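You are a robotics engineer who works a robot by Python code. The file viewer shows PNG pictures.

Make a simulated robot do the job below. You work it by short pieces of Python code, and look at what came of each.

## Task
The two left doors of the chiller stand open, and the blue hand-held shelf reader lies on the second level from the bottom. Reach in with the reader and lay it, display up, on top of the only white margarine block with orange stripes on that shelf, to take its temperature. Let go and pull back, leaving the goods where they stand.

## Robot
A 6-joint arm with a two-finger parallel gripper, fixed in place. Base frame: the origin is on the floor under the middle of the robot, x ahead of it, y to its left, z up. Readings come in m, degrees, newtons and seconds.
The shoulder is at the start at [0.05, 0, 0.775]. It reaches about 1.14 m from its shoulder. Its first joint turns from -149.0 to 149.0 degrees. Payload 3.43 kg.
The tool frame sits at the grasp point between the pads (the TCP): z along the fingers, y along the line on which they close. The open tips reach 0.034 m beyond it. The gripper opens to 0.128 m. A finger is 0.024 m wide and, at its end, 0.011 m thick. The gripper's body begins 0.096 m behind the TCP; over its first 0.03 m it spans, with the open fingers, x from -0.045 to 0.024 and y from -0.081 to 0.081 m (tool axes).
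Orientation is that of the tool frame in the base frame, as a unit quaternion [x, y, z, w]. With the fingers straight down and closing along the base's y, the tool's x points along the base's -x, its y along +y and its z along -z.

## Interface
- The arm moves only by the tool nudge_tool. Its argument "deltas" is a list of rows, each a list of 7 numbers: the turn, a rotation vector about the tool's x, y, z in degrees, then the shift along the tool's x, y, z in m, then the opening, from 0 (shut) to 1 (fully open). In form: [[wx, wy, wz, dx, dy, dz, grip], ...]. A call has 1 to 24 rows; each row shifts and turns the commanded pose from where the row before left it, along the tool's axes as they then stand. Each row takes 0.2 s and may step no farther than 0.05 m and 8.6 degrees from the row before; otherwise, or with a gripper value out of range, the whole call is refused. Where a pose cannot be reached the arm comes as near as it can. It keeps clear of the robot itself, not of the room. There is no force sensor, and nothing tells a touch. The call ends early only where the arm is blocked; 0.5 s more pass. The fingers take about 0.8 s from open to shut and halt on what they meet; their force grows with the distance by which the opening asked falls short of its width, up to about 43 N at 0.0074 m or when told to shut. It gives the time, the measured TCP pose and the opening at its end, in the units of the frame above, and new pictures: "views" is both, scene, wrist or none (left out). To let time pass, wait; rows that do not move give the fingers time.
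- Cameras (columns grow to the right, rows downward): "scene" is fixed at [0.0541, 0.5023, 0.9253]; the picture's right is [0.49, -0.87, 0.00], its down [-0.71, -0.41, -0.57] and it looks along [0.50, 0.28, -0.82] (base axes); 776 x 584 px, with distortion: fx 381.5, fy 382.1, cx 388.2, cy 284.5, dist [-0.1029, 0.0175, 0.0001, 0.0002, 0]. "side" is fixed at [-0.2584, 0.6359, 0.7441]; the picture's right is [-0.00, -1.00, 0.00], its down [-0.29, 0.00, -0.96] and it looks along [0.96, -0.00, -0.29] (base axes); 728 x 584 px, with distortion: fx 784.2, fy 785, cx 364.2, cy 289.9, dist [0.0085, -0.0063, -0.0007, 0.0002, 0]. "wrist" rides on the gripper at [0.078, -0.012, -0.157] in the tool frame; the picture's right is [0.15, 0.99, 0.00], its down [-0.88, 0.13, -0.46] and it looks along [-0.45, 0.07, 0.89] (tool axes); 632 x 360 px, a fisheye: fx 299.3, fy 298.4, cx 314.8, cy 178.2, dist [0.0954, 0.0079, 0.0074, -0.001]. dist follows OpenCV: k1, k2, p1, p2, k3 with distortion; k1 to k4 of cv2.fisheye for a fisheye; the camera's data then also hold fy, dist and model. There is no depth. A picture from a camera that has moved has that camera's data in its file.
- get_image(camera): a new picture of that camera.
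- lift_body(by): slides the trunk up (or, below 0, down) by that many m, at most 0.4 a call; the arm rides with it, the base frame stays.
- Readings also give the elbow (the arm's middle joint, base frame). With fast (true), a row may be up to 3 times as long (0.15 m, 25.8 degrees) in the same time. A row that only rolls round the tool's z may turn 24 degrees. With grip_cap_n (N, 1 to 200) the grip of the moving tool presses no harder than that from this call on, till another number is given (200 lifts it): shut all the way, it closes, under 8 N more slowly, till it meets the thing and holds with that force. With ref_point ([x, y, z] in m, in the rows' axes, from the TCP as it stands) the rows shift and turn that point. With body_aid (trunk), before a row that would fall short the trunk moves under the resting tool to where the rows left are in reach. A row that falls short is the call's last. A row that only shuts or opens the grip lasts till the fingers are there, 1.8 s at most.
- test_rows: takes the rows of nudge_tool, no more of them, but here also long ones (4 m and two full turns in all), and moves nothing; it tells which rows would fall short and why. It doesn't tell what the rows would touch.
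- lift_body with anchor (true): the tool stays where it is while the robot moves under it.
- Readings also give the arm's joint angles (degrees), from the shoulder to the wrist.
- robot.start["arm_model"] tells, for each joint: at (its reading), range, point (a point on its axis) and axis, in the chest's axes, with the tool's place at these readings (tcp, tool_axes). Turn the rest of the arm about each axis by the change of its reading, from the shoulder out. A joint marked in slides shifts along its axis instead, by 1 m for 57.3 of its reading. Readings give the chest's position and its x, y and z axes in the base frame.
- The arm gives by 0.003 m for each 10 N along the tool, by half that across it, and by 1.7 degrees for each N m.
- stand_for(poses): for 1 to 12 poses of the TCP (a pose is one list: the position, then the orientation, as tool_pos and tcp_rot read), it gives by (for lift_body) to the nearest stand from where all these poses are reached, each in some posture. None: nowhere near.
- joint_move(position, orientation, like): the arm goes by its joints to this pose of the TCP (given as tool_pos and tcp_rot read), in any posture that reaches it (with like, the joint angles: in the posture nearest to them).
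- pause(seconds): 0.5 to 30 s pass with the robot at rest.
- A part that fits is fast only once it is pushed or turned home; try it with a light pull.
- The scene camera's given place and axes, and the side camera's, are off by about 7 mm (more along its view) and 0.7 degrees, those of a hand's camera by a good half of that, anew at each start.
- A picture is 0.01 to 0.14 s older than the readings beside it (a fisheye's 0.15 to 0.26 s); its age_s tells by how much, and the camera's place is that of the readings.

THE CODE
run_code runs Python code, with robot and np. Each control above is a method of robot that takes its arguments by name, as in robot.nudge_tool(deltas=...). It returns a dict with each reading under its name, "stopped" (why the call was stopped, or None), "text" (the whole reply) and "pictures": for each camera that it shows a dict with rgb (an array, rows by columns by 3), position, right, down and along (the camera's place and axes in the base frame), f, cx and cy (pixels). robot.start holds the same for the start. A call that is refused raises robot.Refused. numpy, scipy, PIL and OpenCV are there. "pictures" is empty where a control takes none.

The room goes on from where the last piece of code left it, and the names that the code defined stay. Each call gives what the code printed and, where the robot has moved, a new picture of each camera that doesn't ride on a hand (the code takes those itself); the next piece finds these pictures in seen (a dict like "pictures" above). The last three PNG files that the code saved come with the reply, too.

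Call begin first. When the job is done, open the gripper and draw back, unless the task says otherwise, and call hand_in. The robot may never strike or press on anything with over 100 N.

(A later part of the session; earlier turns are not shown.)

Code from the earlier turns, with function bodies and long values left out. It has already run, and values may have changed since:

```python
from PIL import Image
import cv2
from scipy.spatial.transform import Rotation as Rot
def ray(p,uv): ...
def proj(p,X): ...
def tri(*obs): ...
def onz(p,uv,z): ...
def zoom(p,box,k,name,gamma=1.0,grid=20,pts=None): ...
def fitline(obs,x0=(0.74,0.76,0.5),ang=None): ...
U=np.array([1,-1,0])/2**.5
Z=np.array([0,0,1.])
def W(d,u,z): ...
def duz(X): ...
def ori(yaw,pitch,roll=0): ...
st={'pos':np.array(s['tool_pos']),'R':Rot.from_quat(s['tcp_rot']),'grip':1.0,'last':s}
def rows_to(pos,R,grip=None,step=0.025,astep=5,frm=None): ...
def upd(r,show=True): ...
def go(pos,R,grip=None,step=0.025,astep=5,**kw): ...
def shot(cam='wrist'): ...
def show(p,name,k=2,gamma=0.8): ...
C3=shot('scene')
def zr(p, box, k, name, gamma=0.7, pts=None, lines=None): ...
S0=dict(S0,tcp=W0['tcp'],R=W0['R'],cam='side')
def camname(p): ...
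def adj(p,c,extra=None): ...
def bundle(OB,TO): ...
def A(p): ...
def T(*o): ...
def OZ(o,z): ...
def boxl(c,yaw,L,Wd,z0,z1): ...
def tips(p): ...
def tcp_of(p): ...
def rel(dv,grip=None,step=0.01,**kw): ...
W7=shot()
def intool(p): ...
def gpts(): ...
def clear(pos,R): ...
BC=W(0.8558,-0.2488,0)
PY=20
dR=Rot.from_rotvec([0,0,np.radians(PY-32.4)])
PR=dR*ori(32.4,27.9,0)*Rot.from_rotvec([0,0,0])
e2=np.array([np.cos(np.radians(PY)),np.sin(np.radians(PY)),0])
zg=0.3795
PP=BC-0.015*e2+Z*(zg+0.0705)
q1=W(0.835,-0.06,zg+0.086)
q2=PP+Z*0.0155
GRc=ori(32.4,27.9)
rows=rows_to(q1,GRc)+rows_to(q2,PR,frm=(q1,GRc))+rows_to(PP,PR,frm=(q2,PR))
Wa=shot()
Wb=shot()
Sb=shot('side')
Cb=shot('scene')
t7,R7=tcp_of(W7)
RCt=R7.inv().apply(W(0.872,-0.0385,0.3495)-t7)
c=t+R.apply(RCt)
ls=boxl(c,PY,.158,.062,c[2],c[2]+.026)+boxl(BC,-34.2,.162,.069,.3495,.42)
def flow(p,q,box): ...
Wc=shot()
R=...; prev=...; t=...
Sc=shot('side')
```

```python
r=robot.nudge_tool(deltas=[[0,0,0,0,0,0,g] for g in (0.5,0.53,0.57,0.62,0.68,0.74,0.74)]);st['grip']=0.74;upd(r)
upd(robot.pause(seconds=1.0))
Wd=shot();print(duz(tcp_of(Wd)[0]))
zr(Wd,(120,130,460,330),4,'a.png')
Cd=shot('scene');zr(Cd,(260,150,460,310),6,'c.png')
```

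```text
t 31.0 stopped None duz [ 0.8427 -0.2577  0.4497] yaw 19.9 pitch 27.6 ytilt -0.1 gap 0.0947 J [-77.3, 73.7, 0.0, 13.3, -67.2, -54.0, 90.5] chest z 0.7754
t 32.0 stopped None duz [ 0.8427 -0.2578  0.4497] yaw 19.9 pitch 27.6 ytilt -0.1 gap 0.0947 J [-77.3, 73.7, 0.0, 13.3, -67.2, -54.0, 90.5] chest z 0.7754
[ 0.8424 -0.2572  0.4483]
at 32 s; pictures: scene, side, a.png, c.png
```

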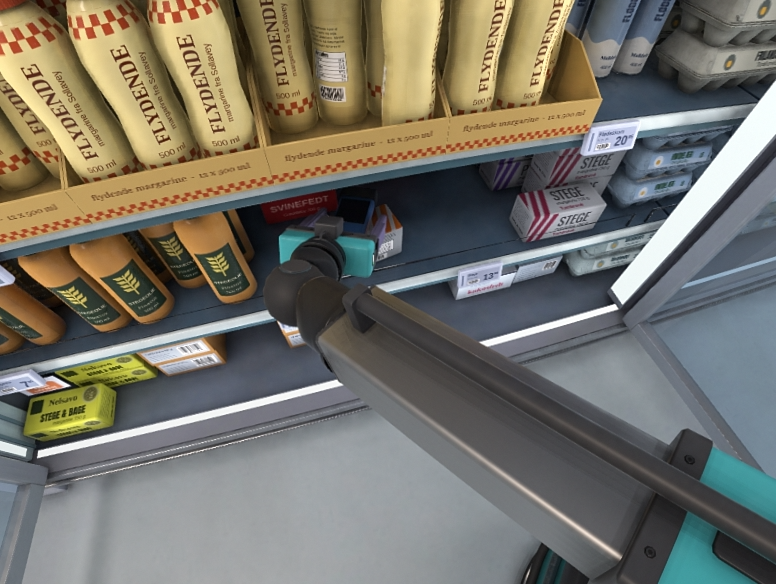

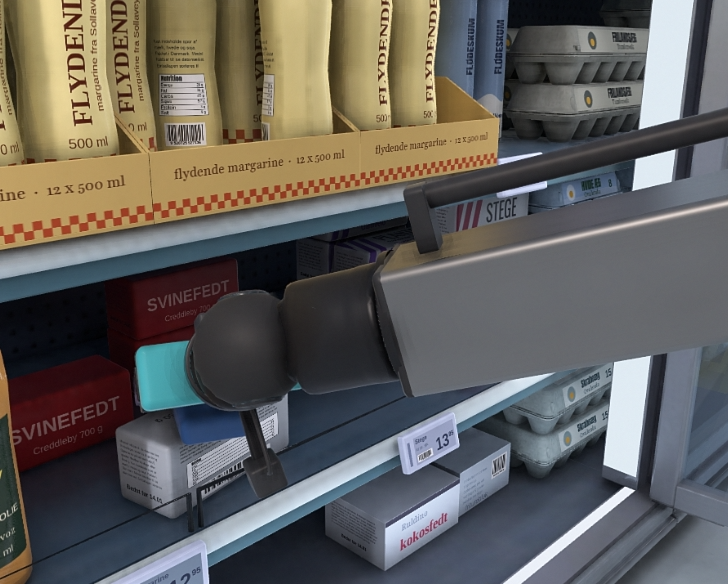

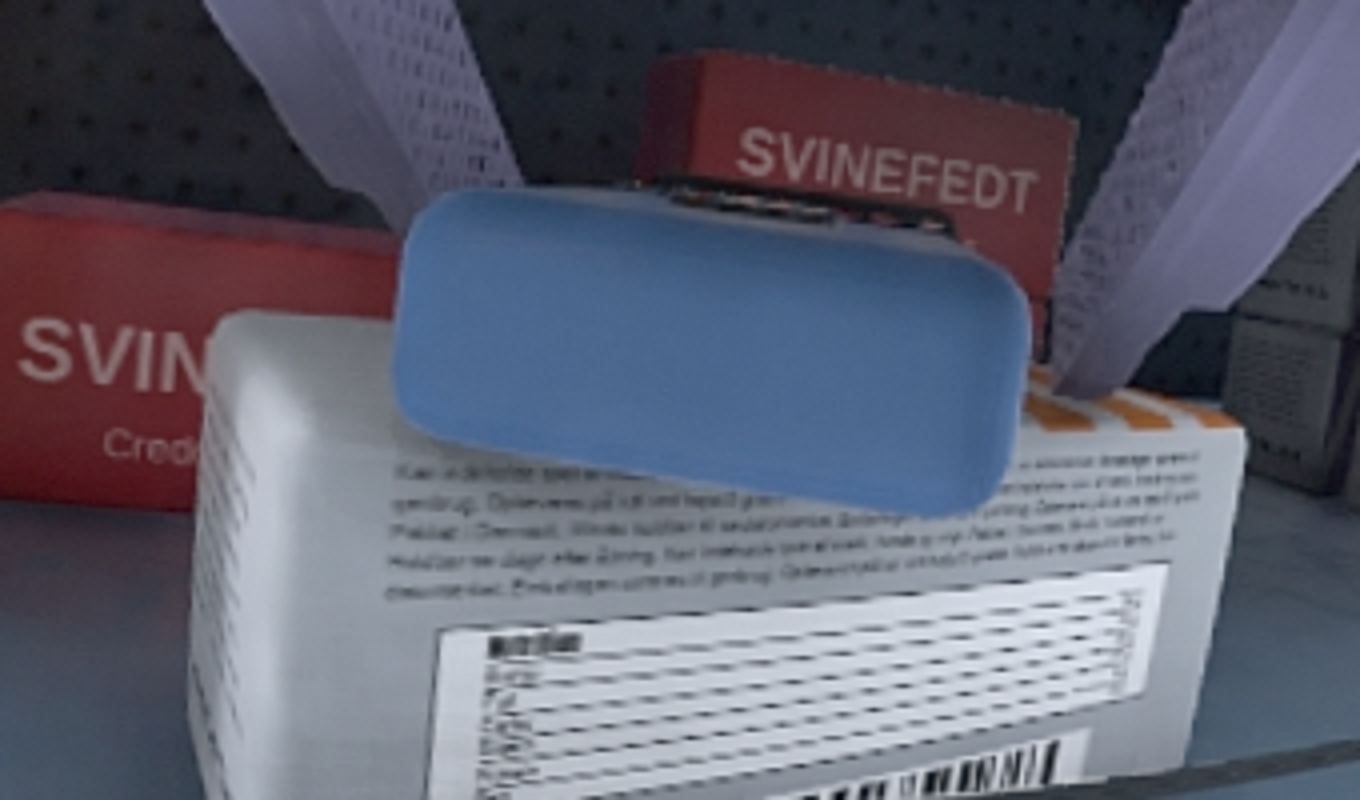

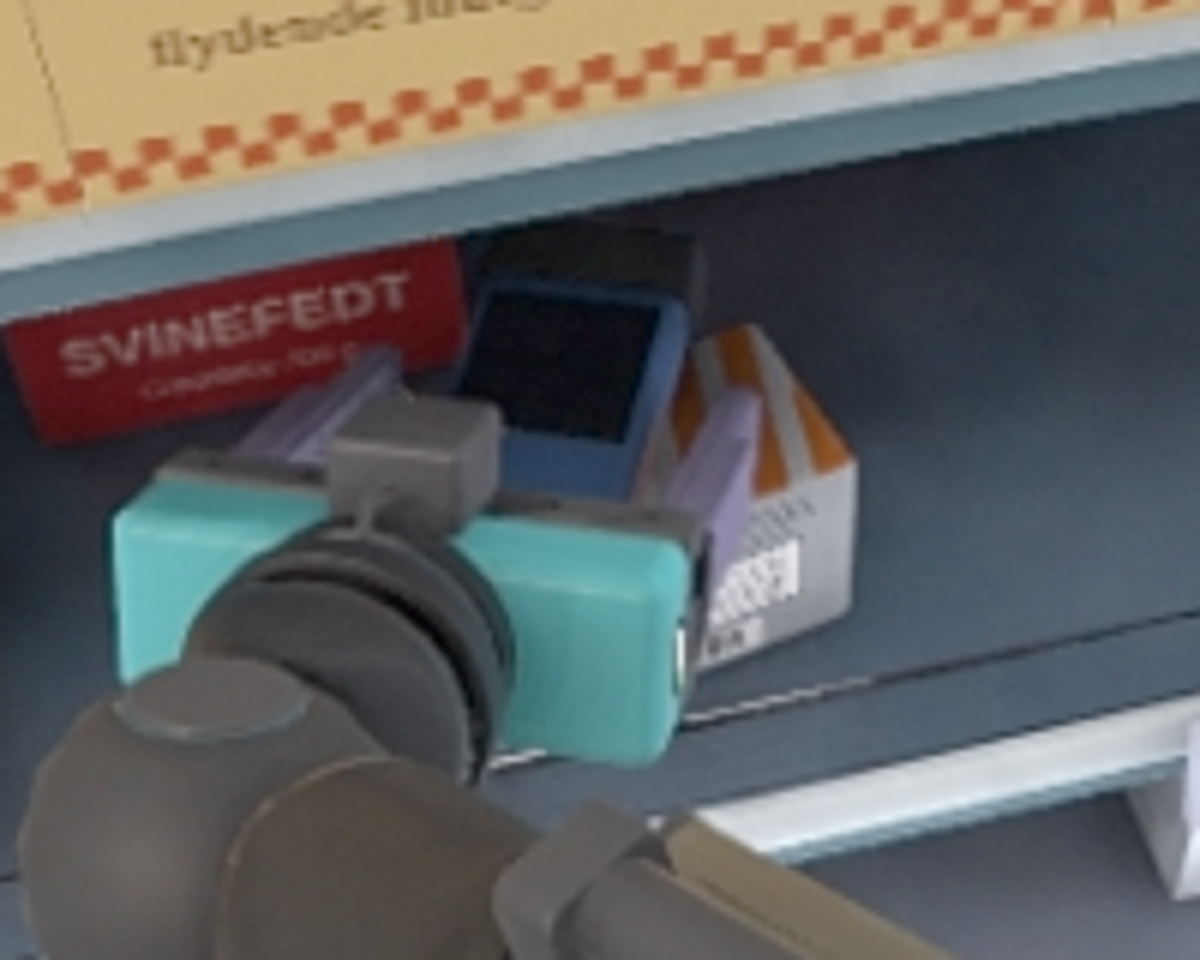

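```python
p0=st['pos'].copy();Rw=st['R']
a1=p0+Z*0.010;a2=a1-e2*0.15+Z*0.035
print([clear(x,Rw) for x in np.linspace(a1,a2,5)])
print(robot.test_rows(deltas=rows_to(a1,Rw)+rows_to(a2,Rw,frm=(a1,Rw)))['text'])
rel(Z*0.010,step=0.004)
rel(-e2*0.15+Z*0.035,step=0.012)
We=shot();show(We,'a.png')
```

```text
[(np.float64(0.0272), np.float64(0.0775)), (np.float64(0.0365), np.float64(0.0787)), (np.float64(0.0527), np.float64(0.0898)), (np.float64(0.0719), np.float64(0.1101)), (np.float64(0.1002), np.float64(0.1362))]
every row is in reach
t 33.1 stopped None duz [ 0.8445 -0.2576  0.4593] yaw 19.8 pitch 27.7 ytilt -0.1 gap 0.0947 J [-77.2, 74.4, 0.0, 13.2, -66.7, -54.2, 89.5] chest z 0.7754
  err mm [ 1.4  1.1 -0.4] deg 0.1371174370547747
t 36.0 stopped None duz [ 0.707  -0.3205  0.4959] yaw 19.9 pitch 27.6 ytilt -0.1 gap 0.0947 J [-88.4, 75.8, 0.0, 8.8, -65.7, -64.6, 93.2] chest z 0.7754
  err mm [-0.7461 -1.497   1.6   ] deg 0.1371174370547747
at 36 s; pictures: scene, side, a.png
```

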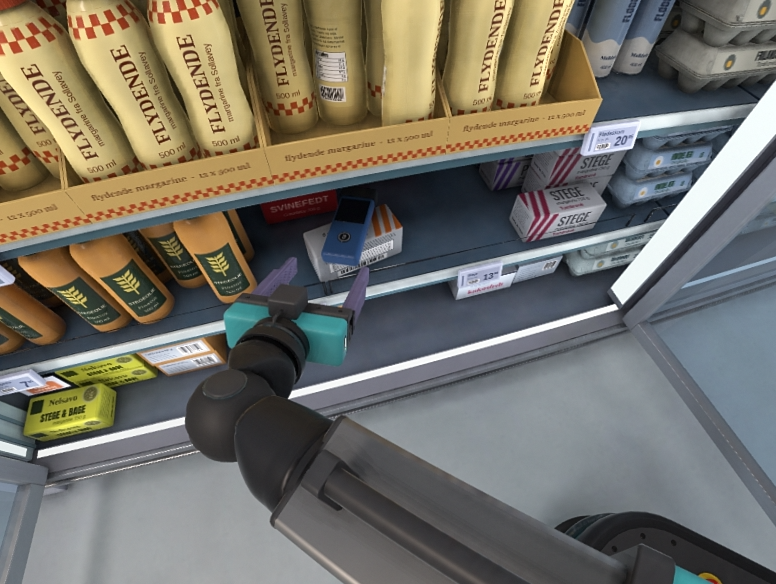

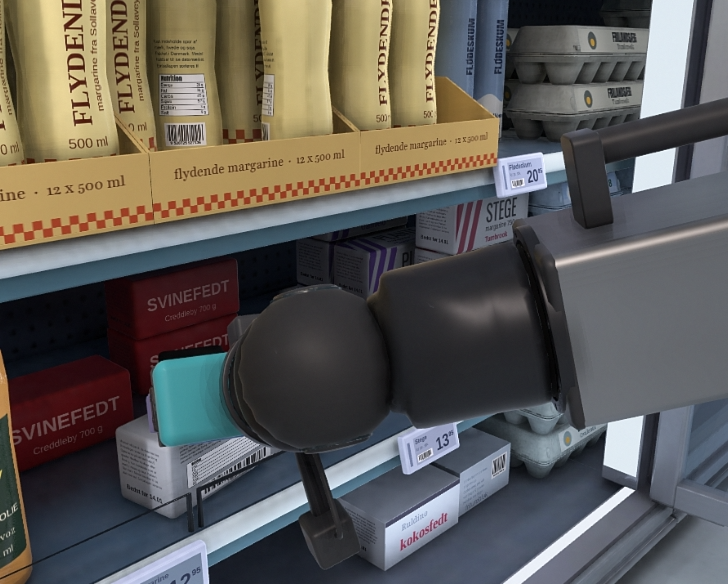

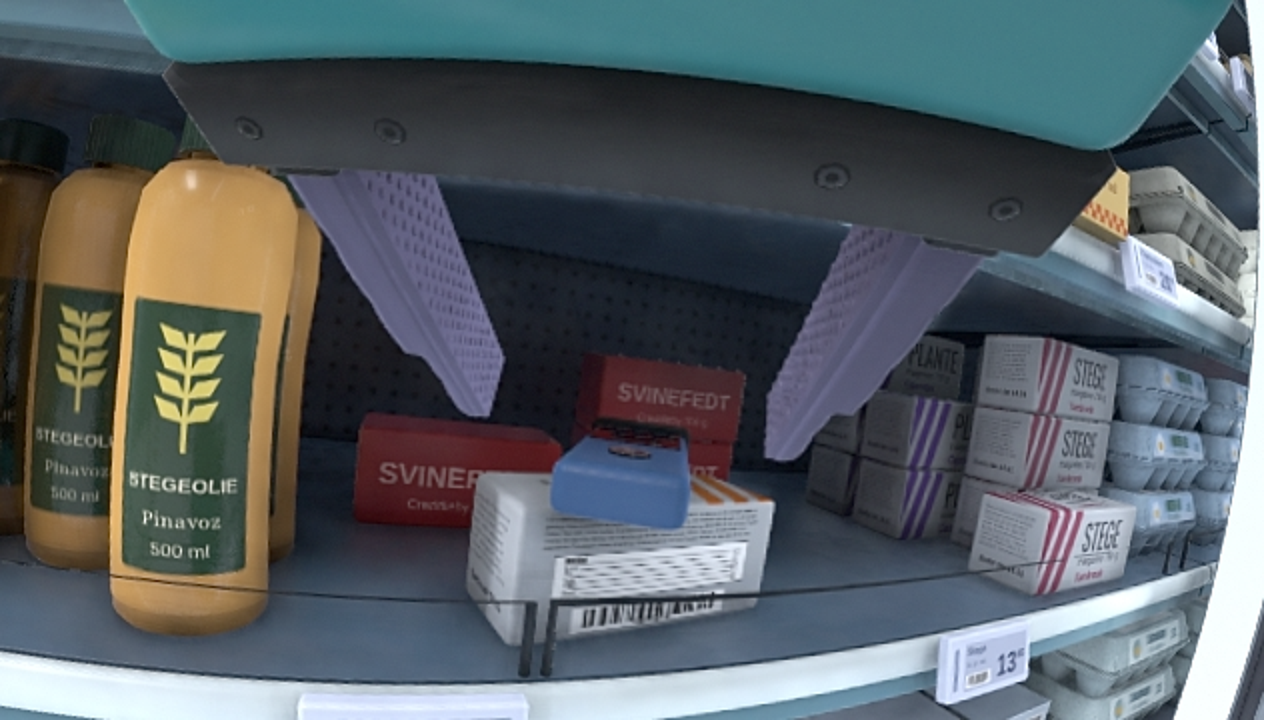

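```python
fp=W(0.59,-0.30,0.66);fR=ori(15,75)
print(robot.test_rows(deltas=rows_to(fp,fR))['text'])
go(fp,fR,grip=1.0,step=0.02,astep=4)
upd(robot.pause(seconds=3))
Sf=shot('side');Cf=shot('scene')
iSf=zr(Sf,(60,290,400,540),4,'a.png')
d1=np.abs(cv2.GaussianBlur(Sf['rgb'],(5,5),0).astype(int)-cv2.GaussianBlur(S0['rgb'],(5,5),0)).max(2)
d2=np.abs(cv2.GaussianBlur(Cf['rgb'],(5,5),0).astype(int)-cv2.GaussianBlur(C3['rgb'],(5,5),0)).max(2)
Image.fromarray(np.clip(np.hstack([d1,d2])*4,0,255).astype(np.uint8)).save('b.png')
```

```text
every row is in reach
t 38.9 stopped None duz [ 0.5902 -0.3003  0.6595] yaw 15.1 pitch 75.3 ytilt 0.1 gap 0.128 J [-81.2, 101.2, 0.0, 6.4, -13.5, -94.9, 64.4] chest z 0.7754
  err mm [-0.061  0.375 -0.5  ] deg 0.30431038442804764
t 41.9 stopped None duz [ 0.5909 -0.3002  0.6594] yaw 15.2 pitch 75.1 ytilt 0.2 gap 0.128 J [-81.2, 101.2, 0.0, 6.4, -13.6, -94.7, 64.2] chest z 0.7754
at 42 s; pictures: scene, side, a.png, b.png
```

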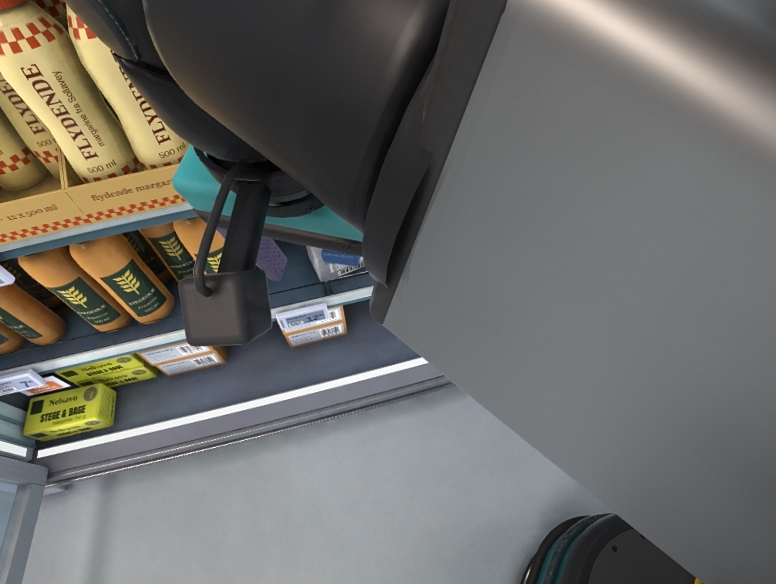

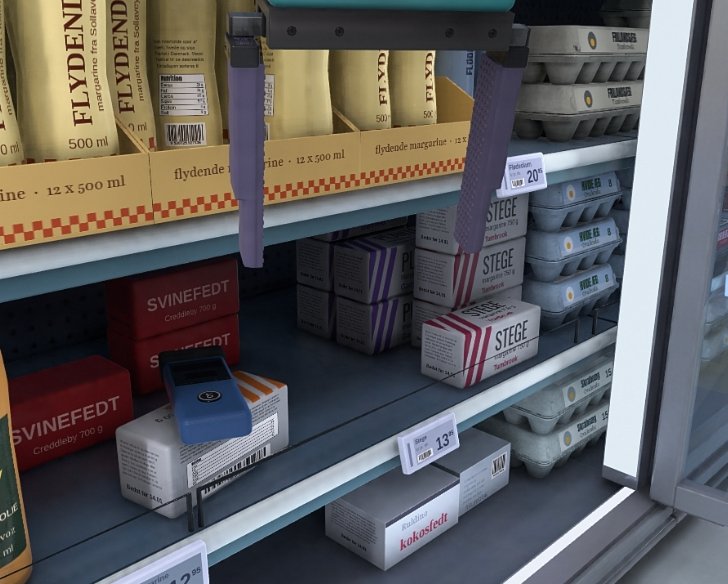

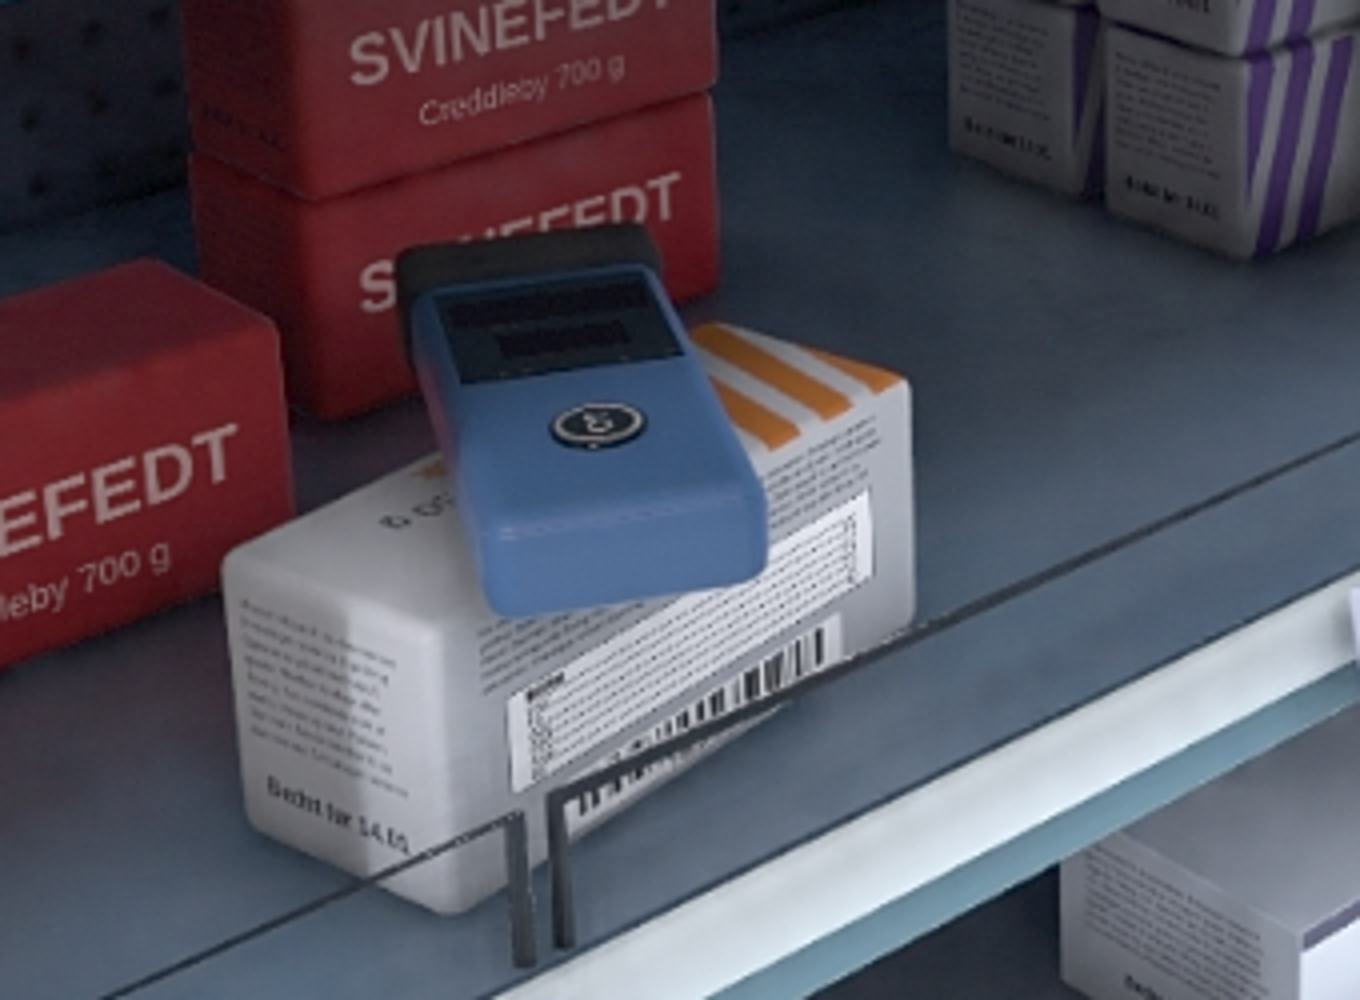

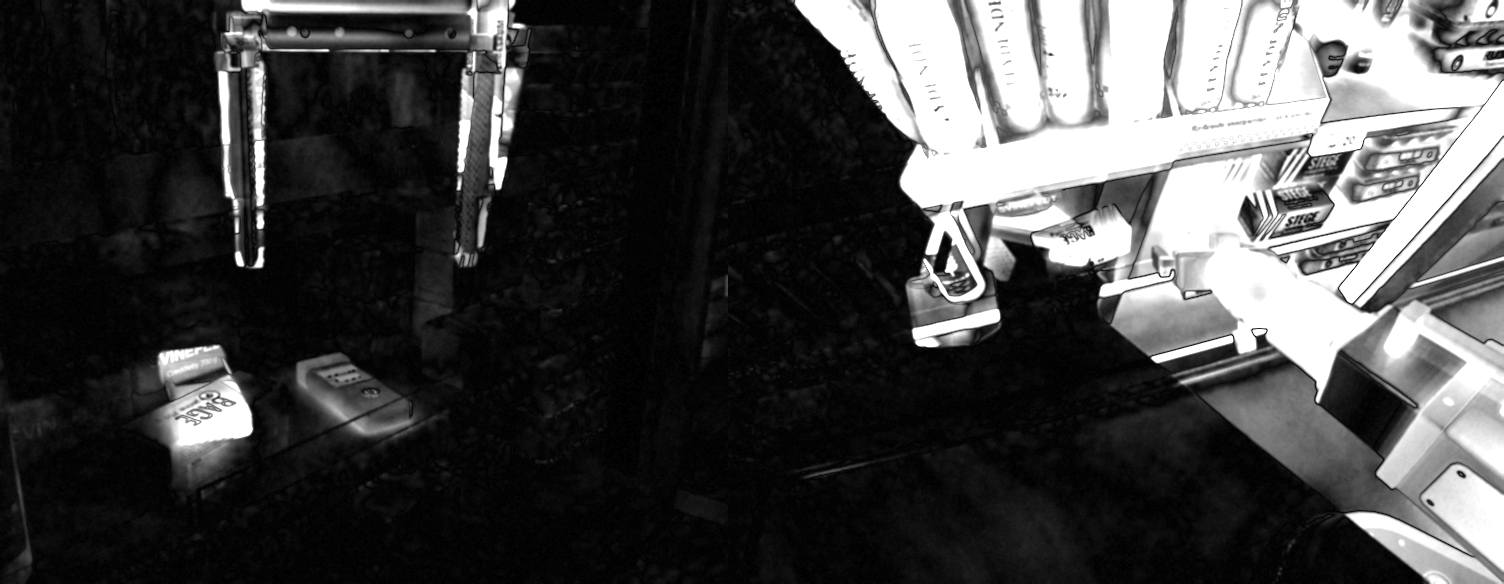

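Request:
hand_in()

```text
Handed in.
```

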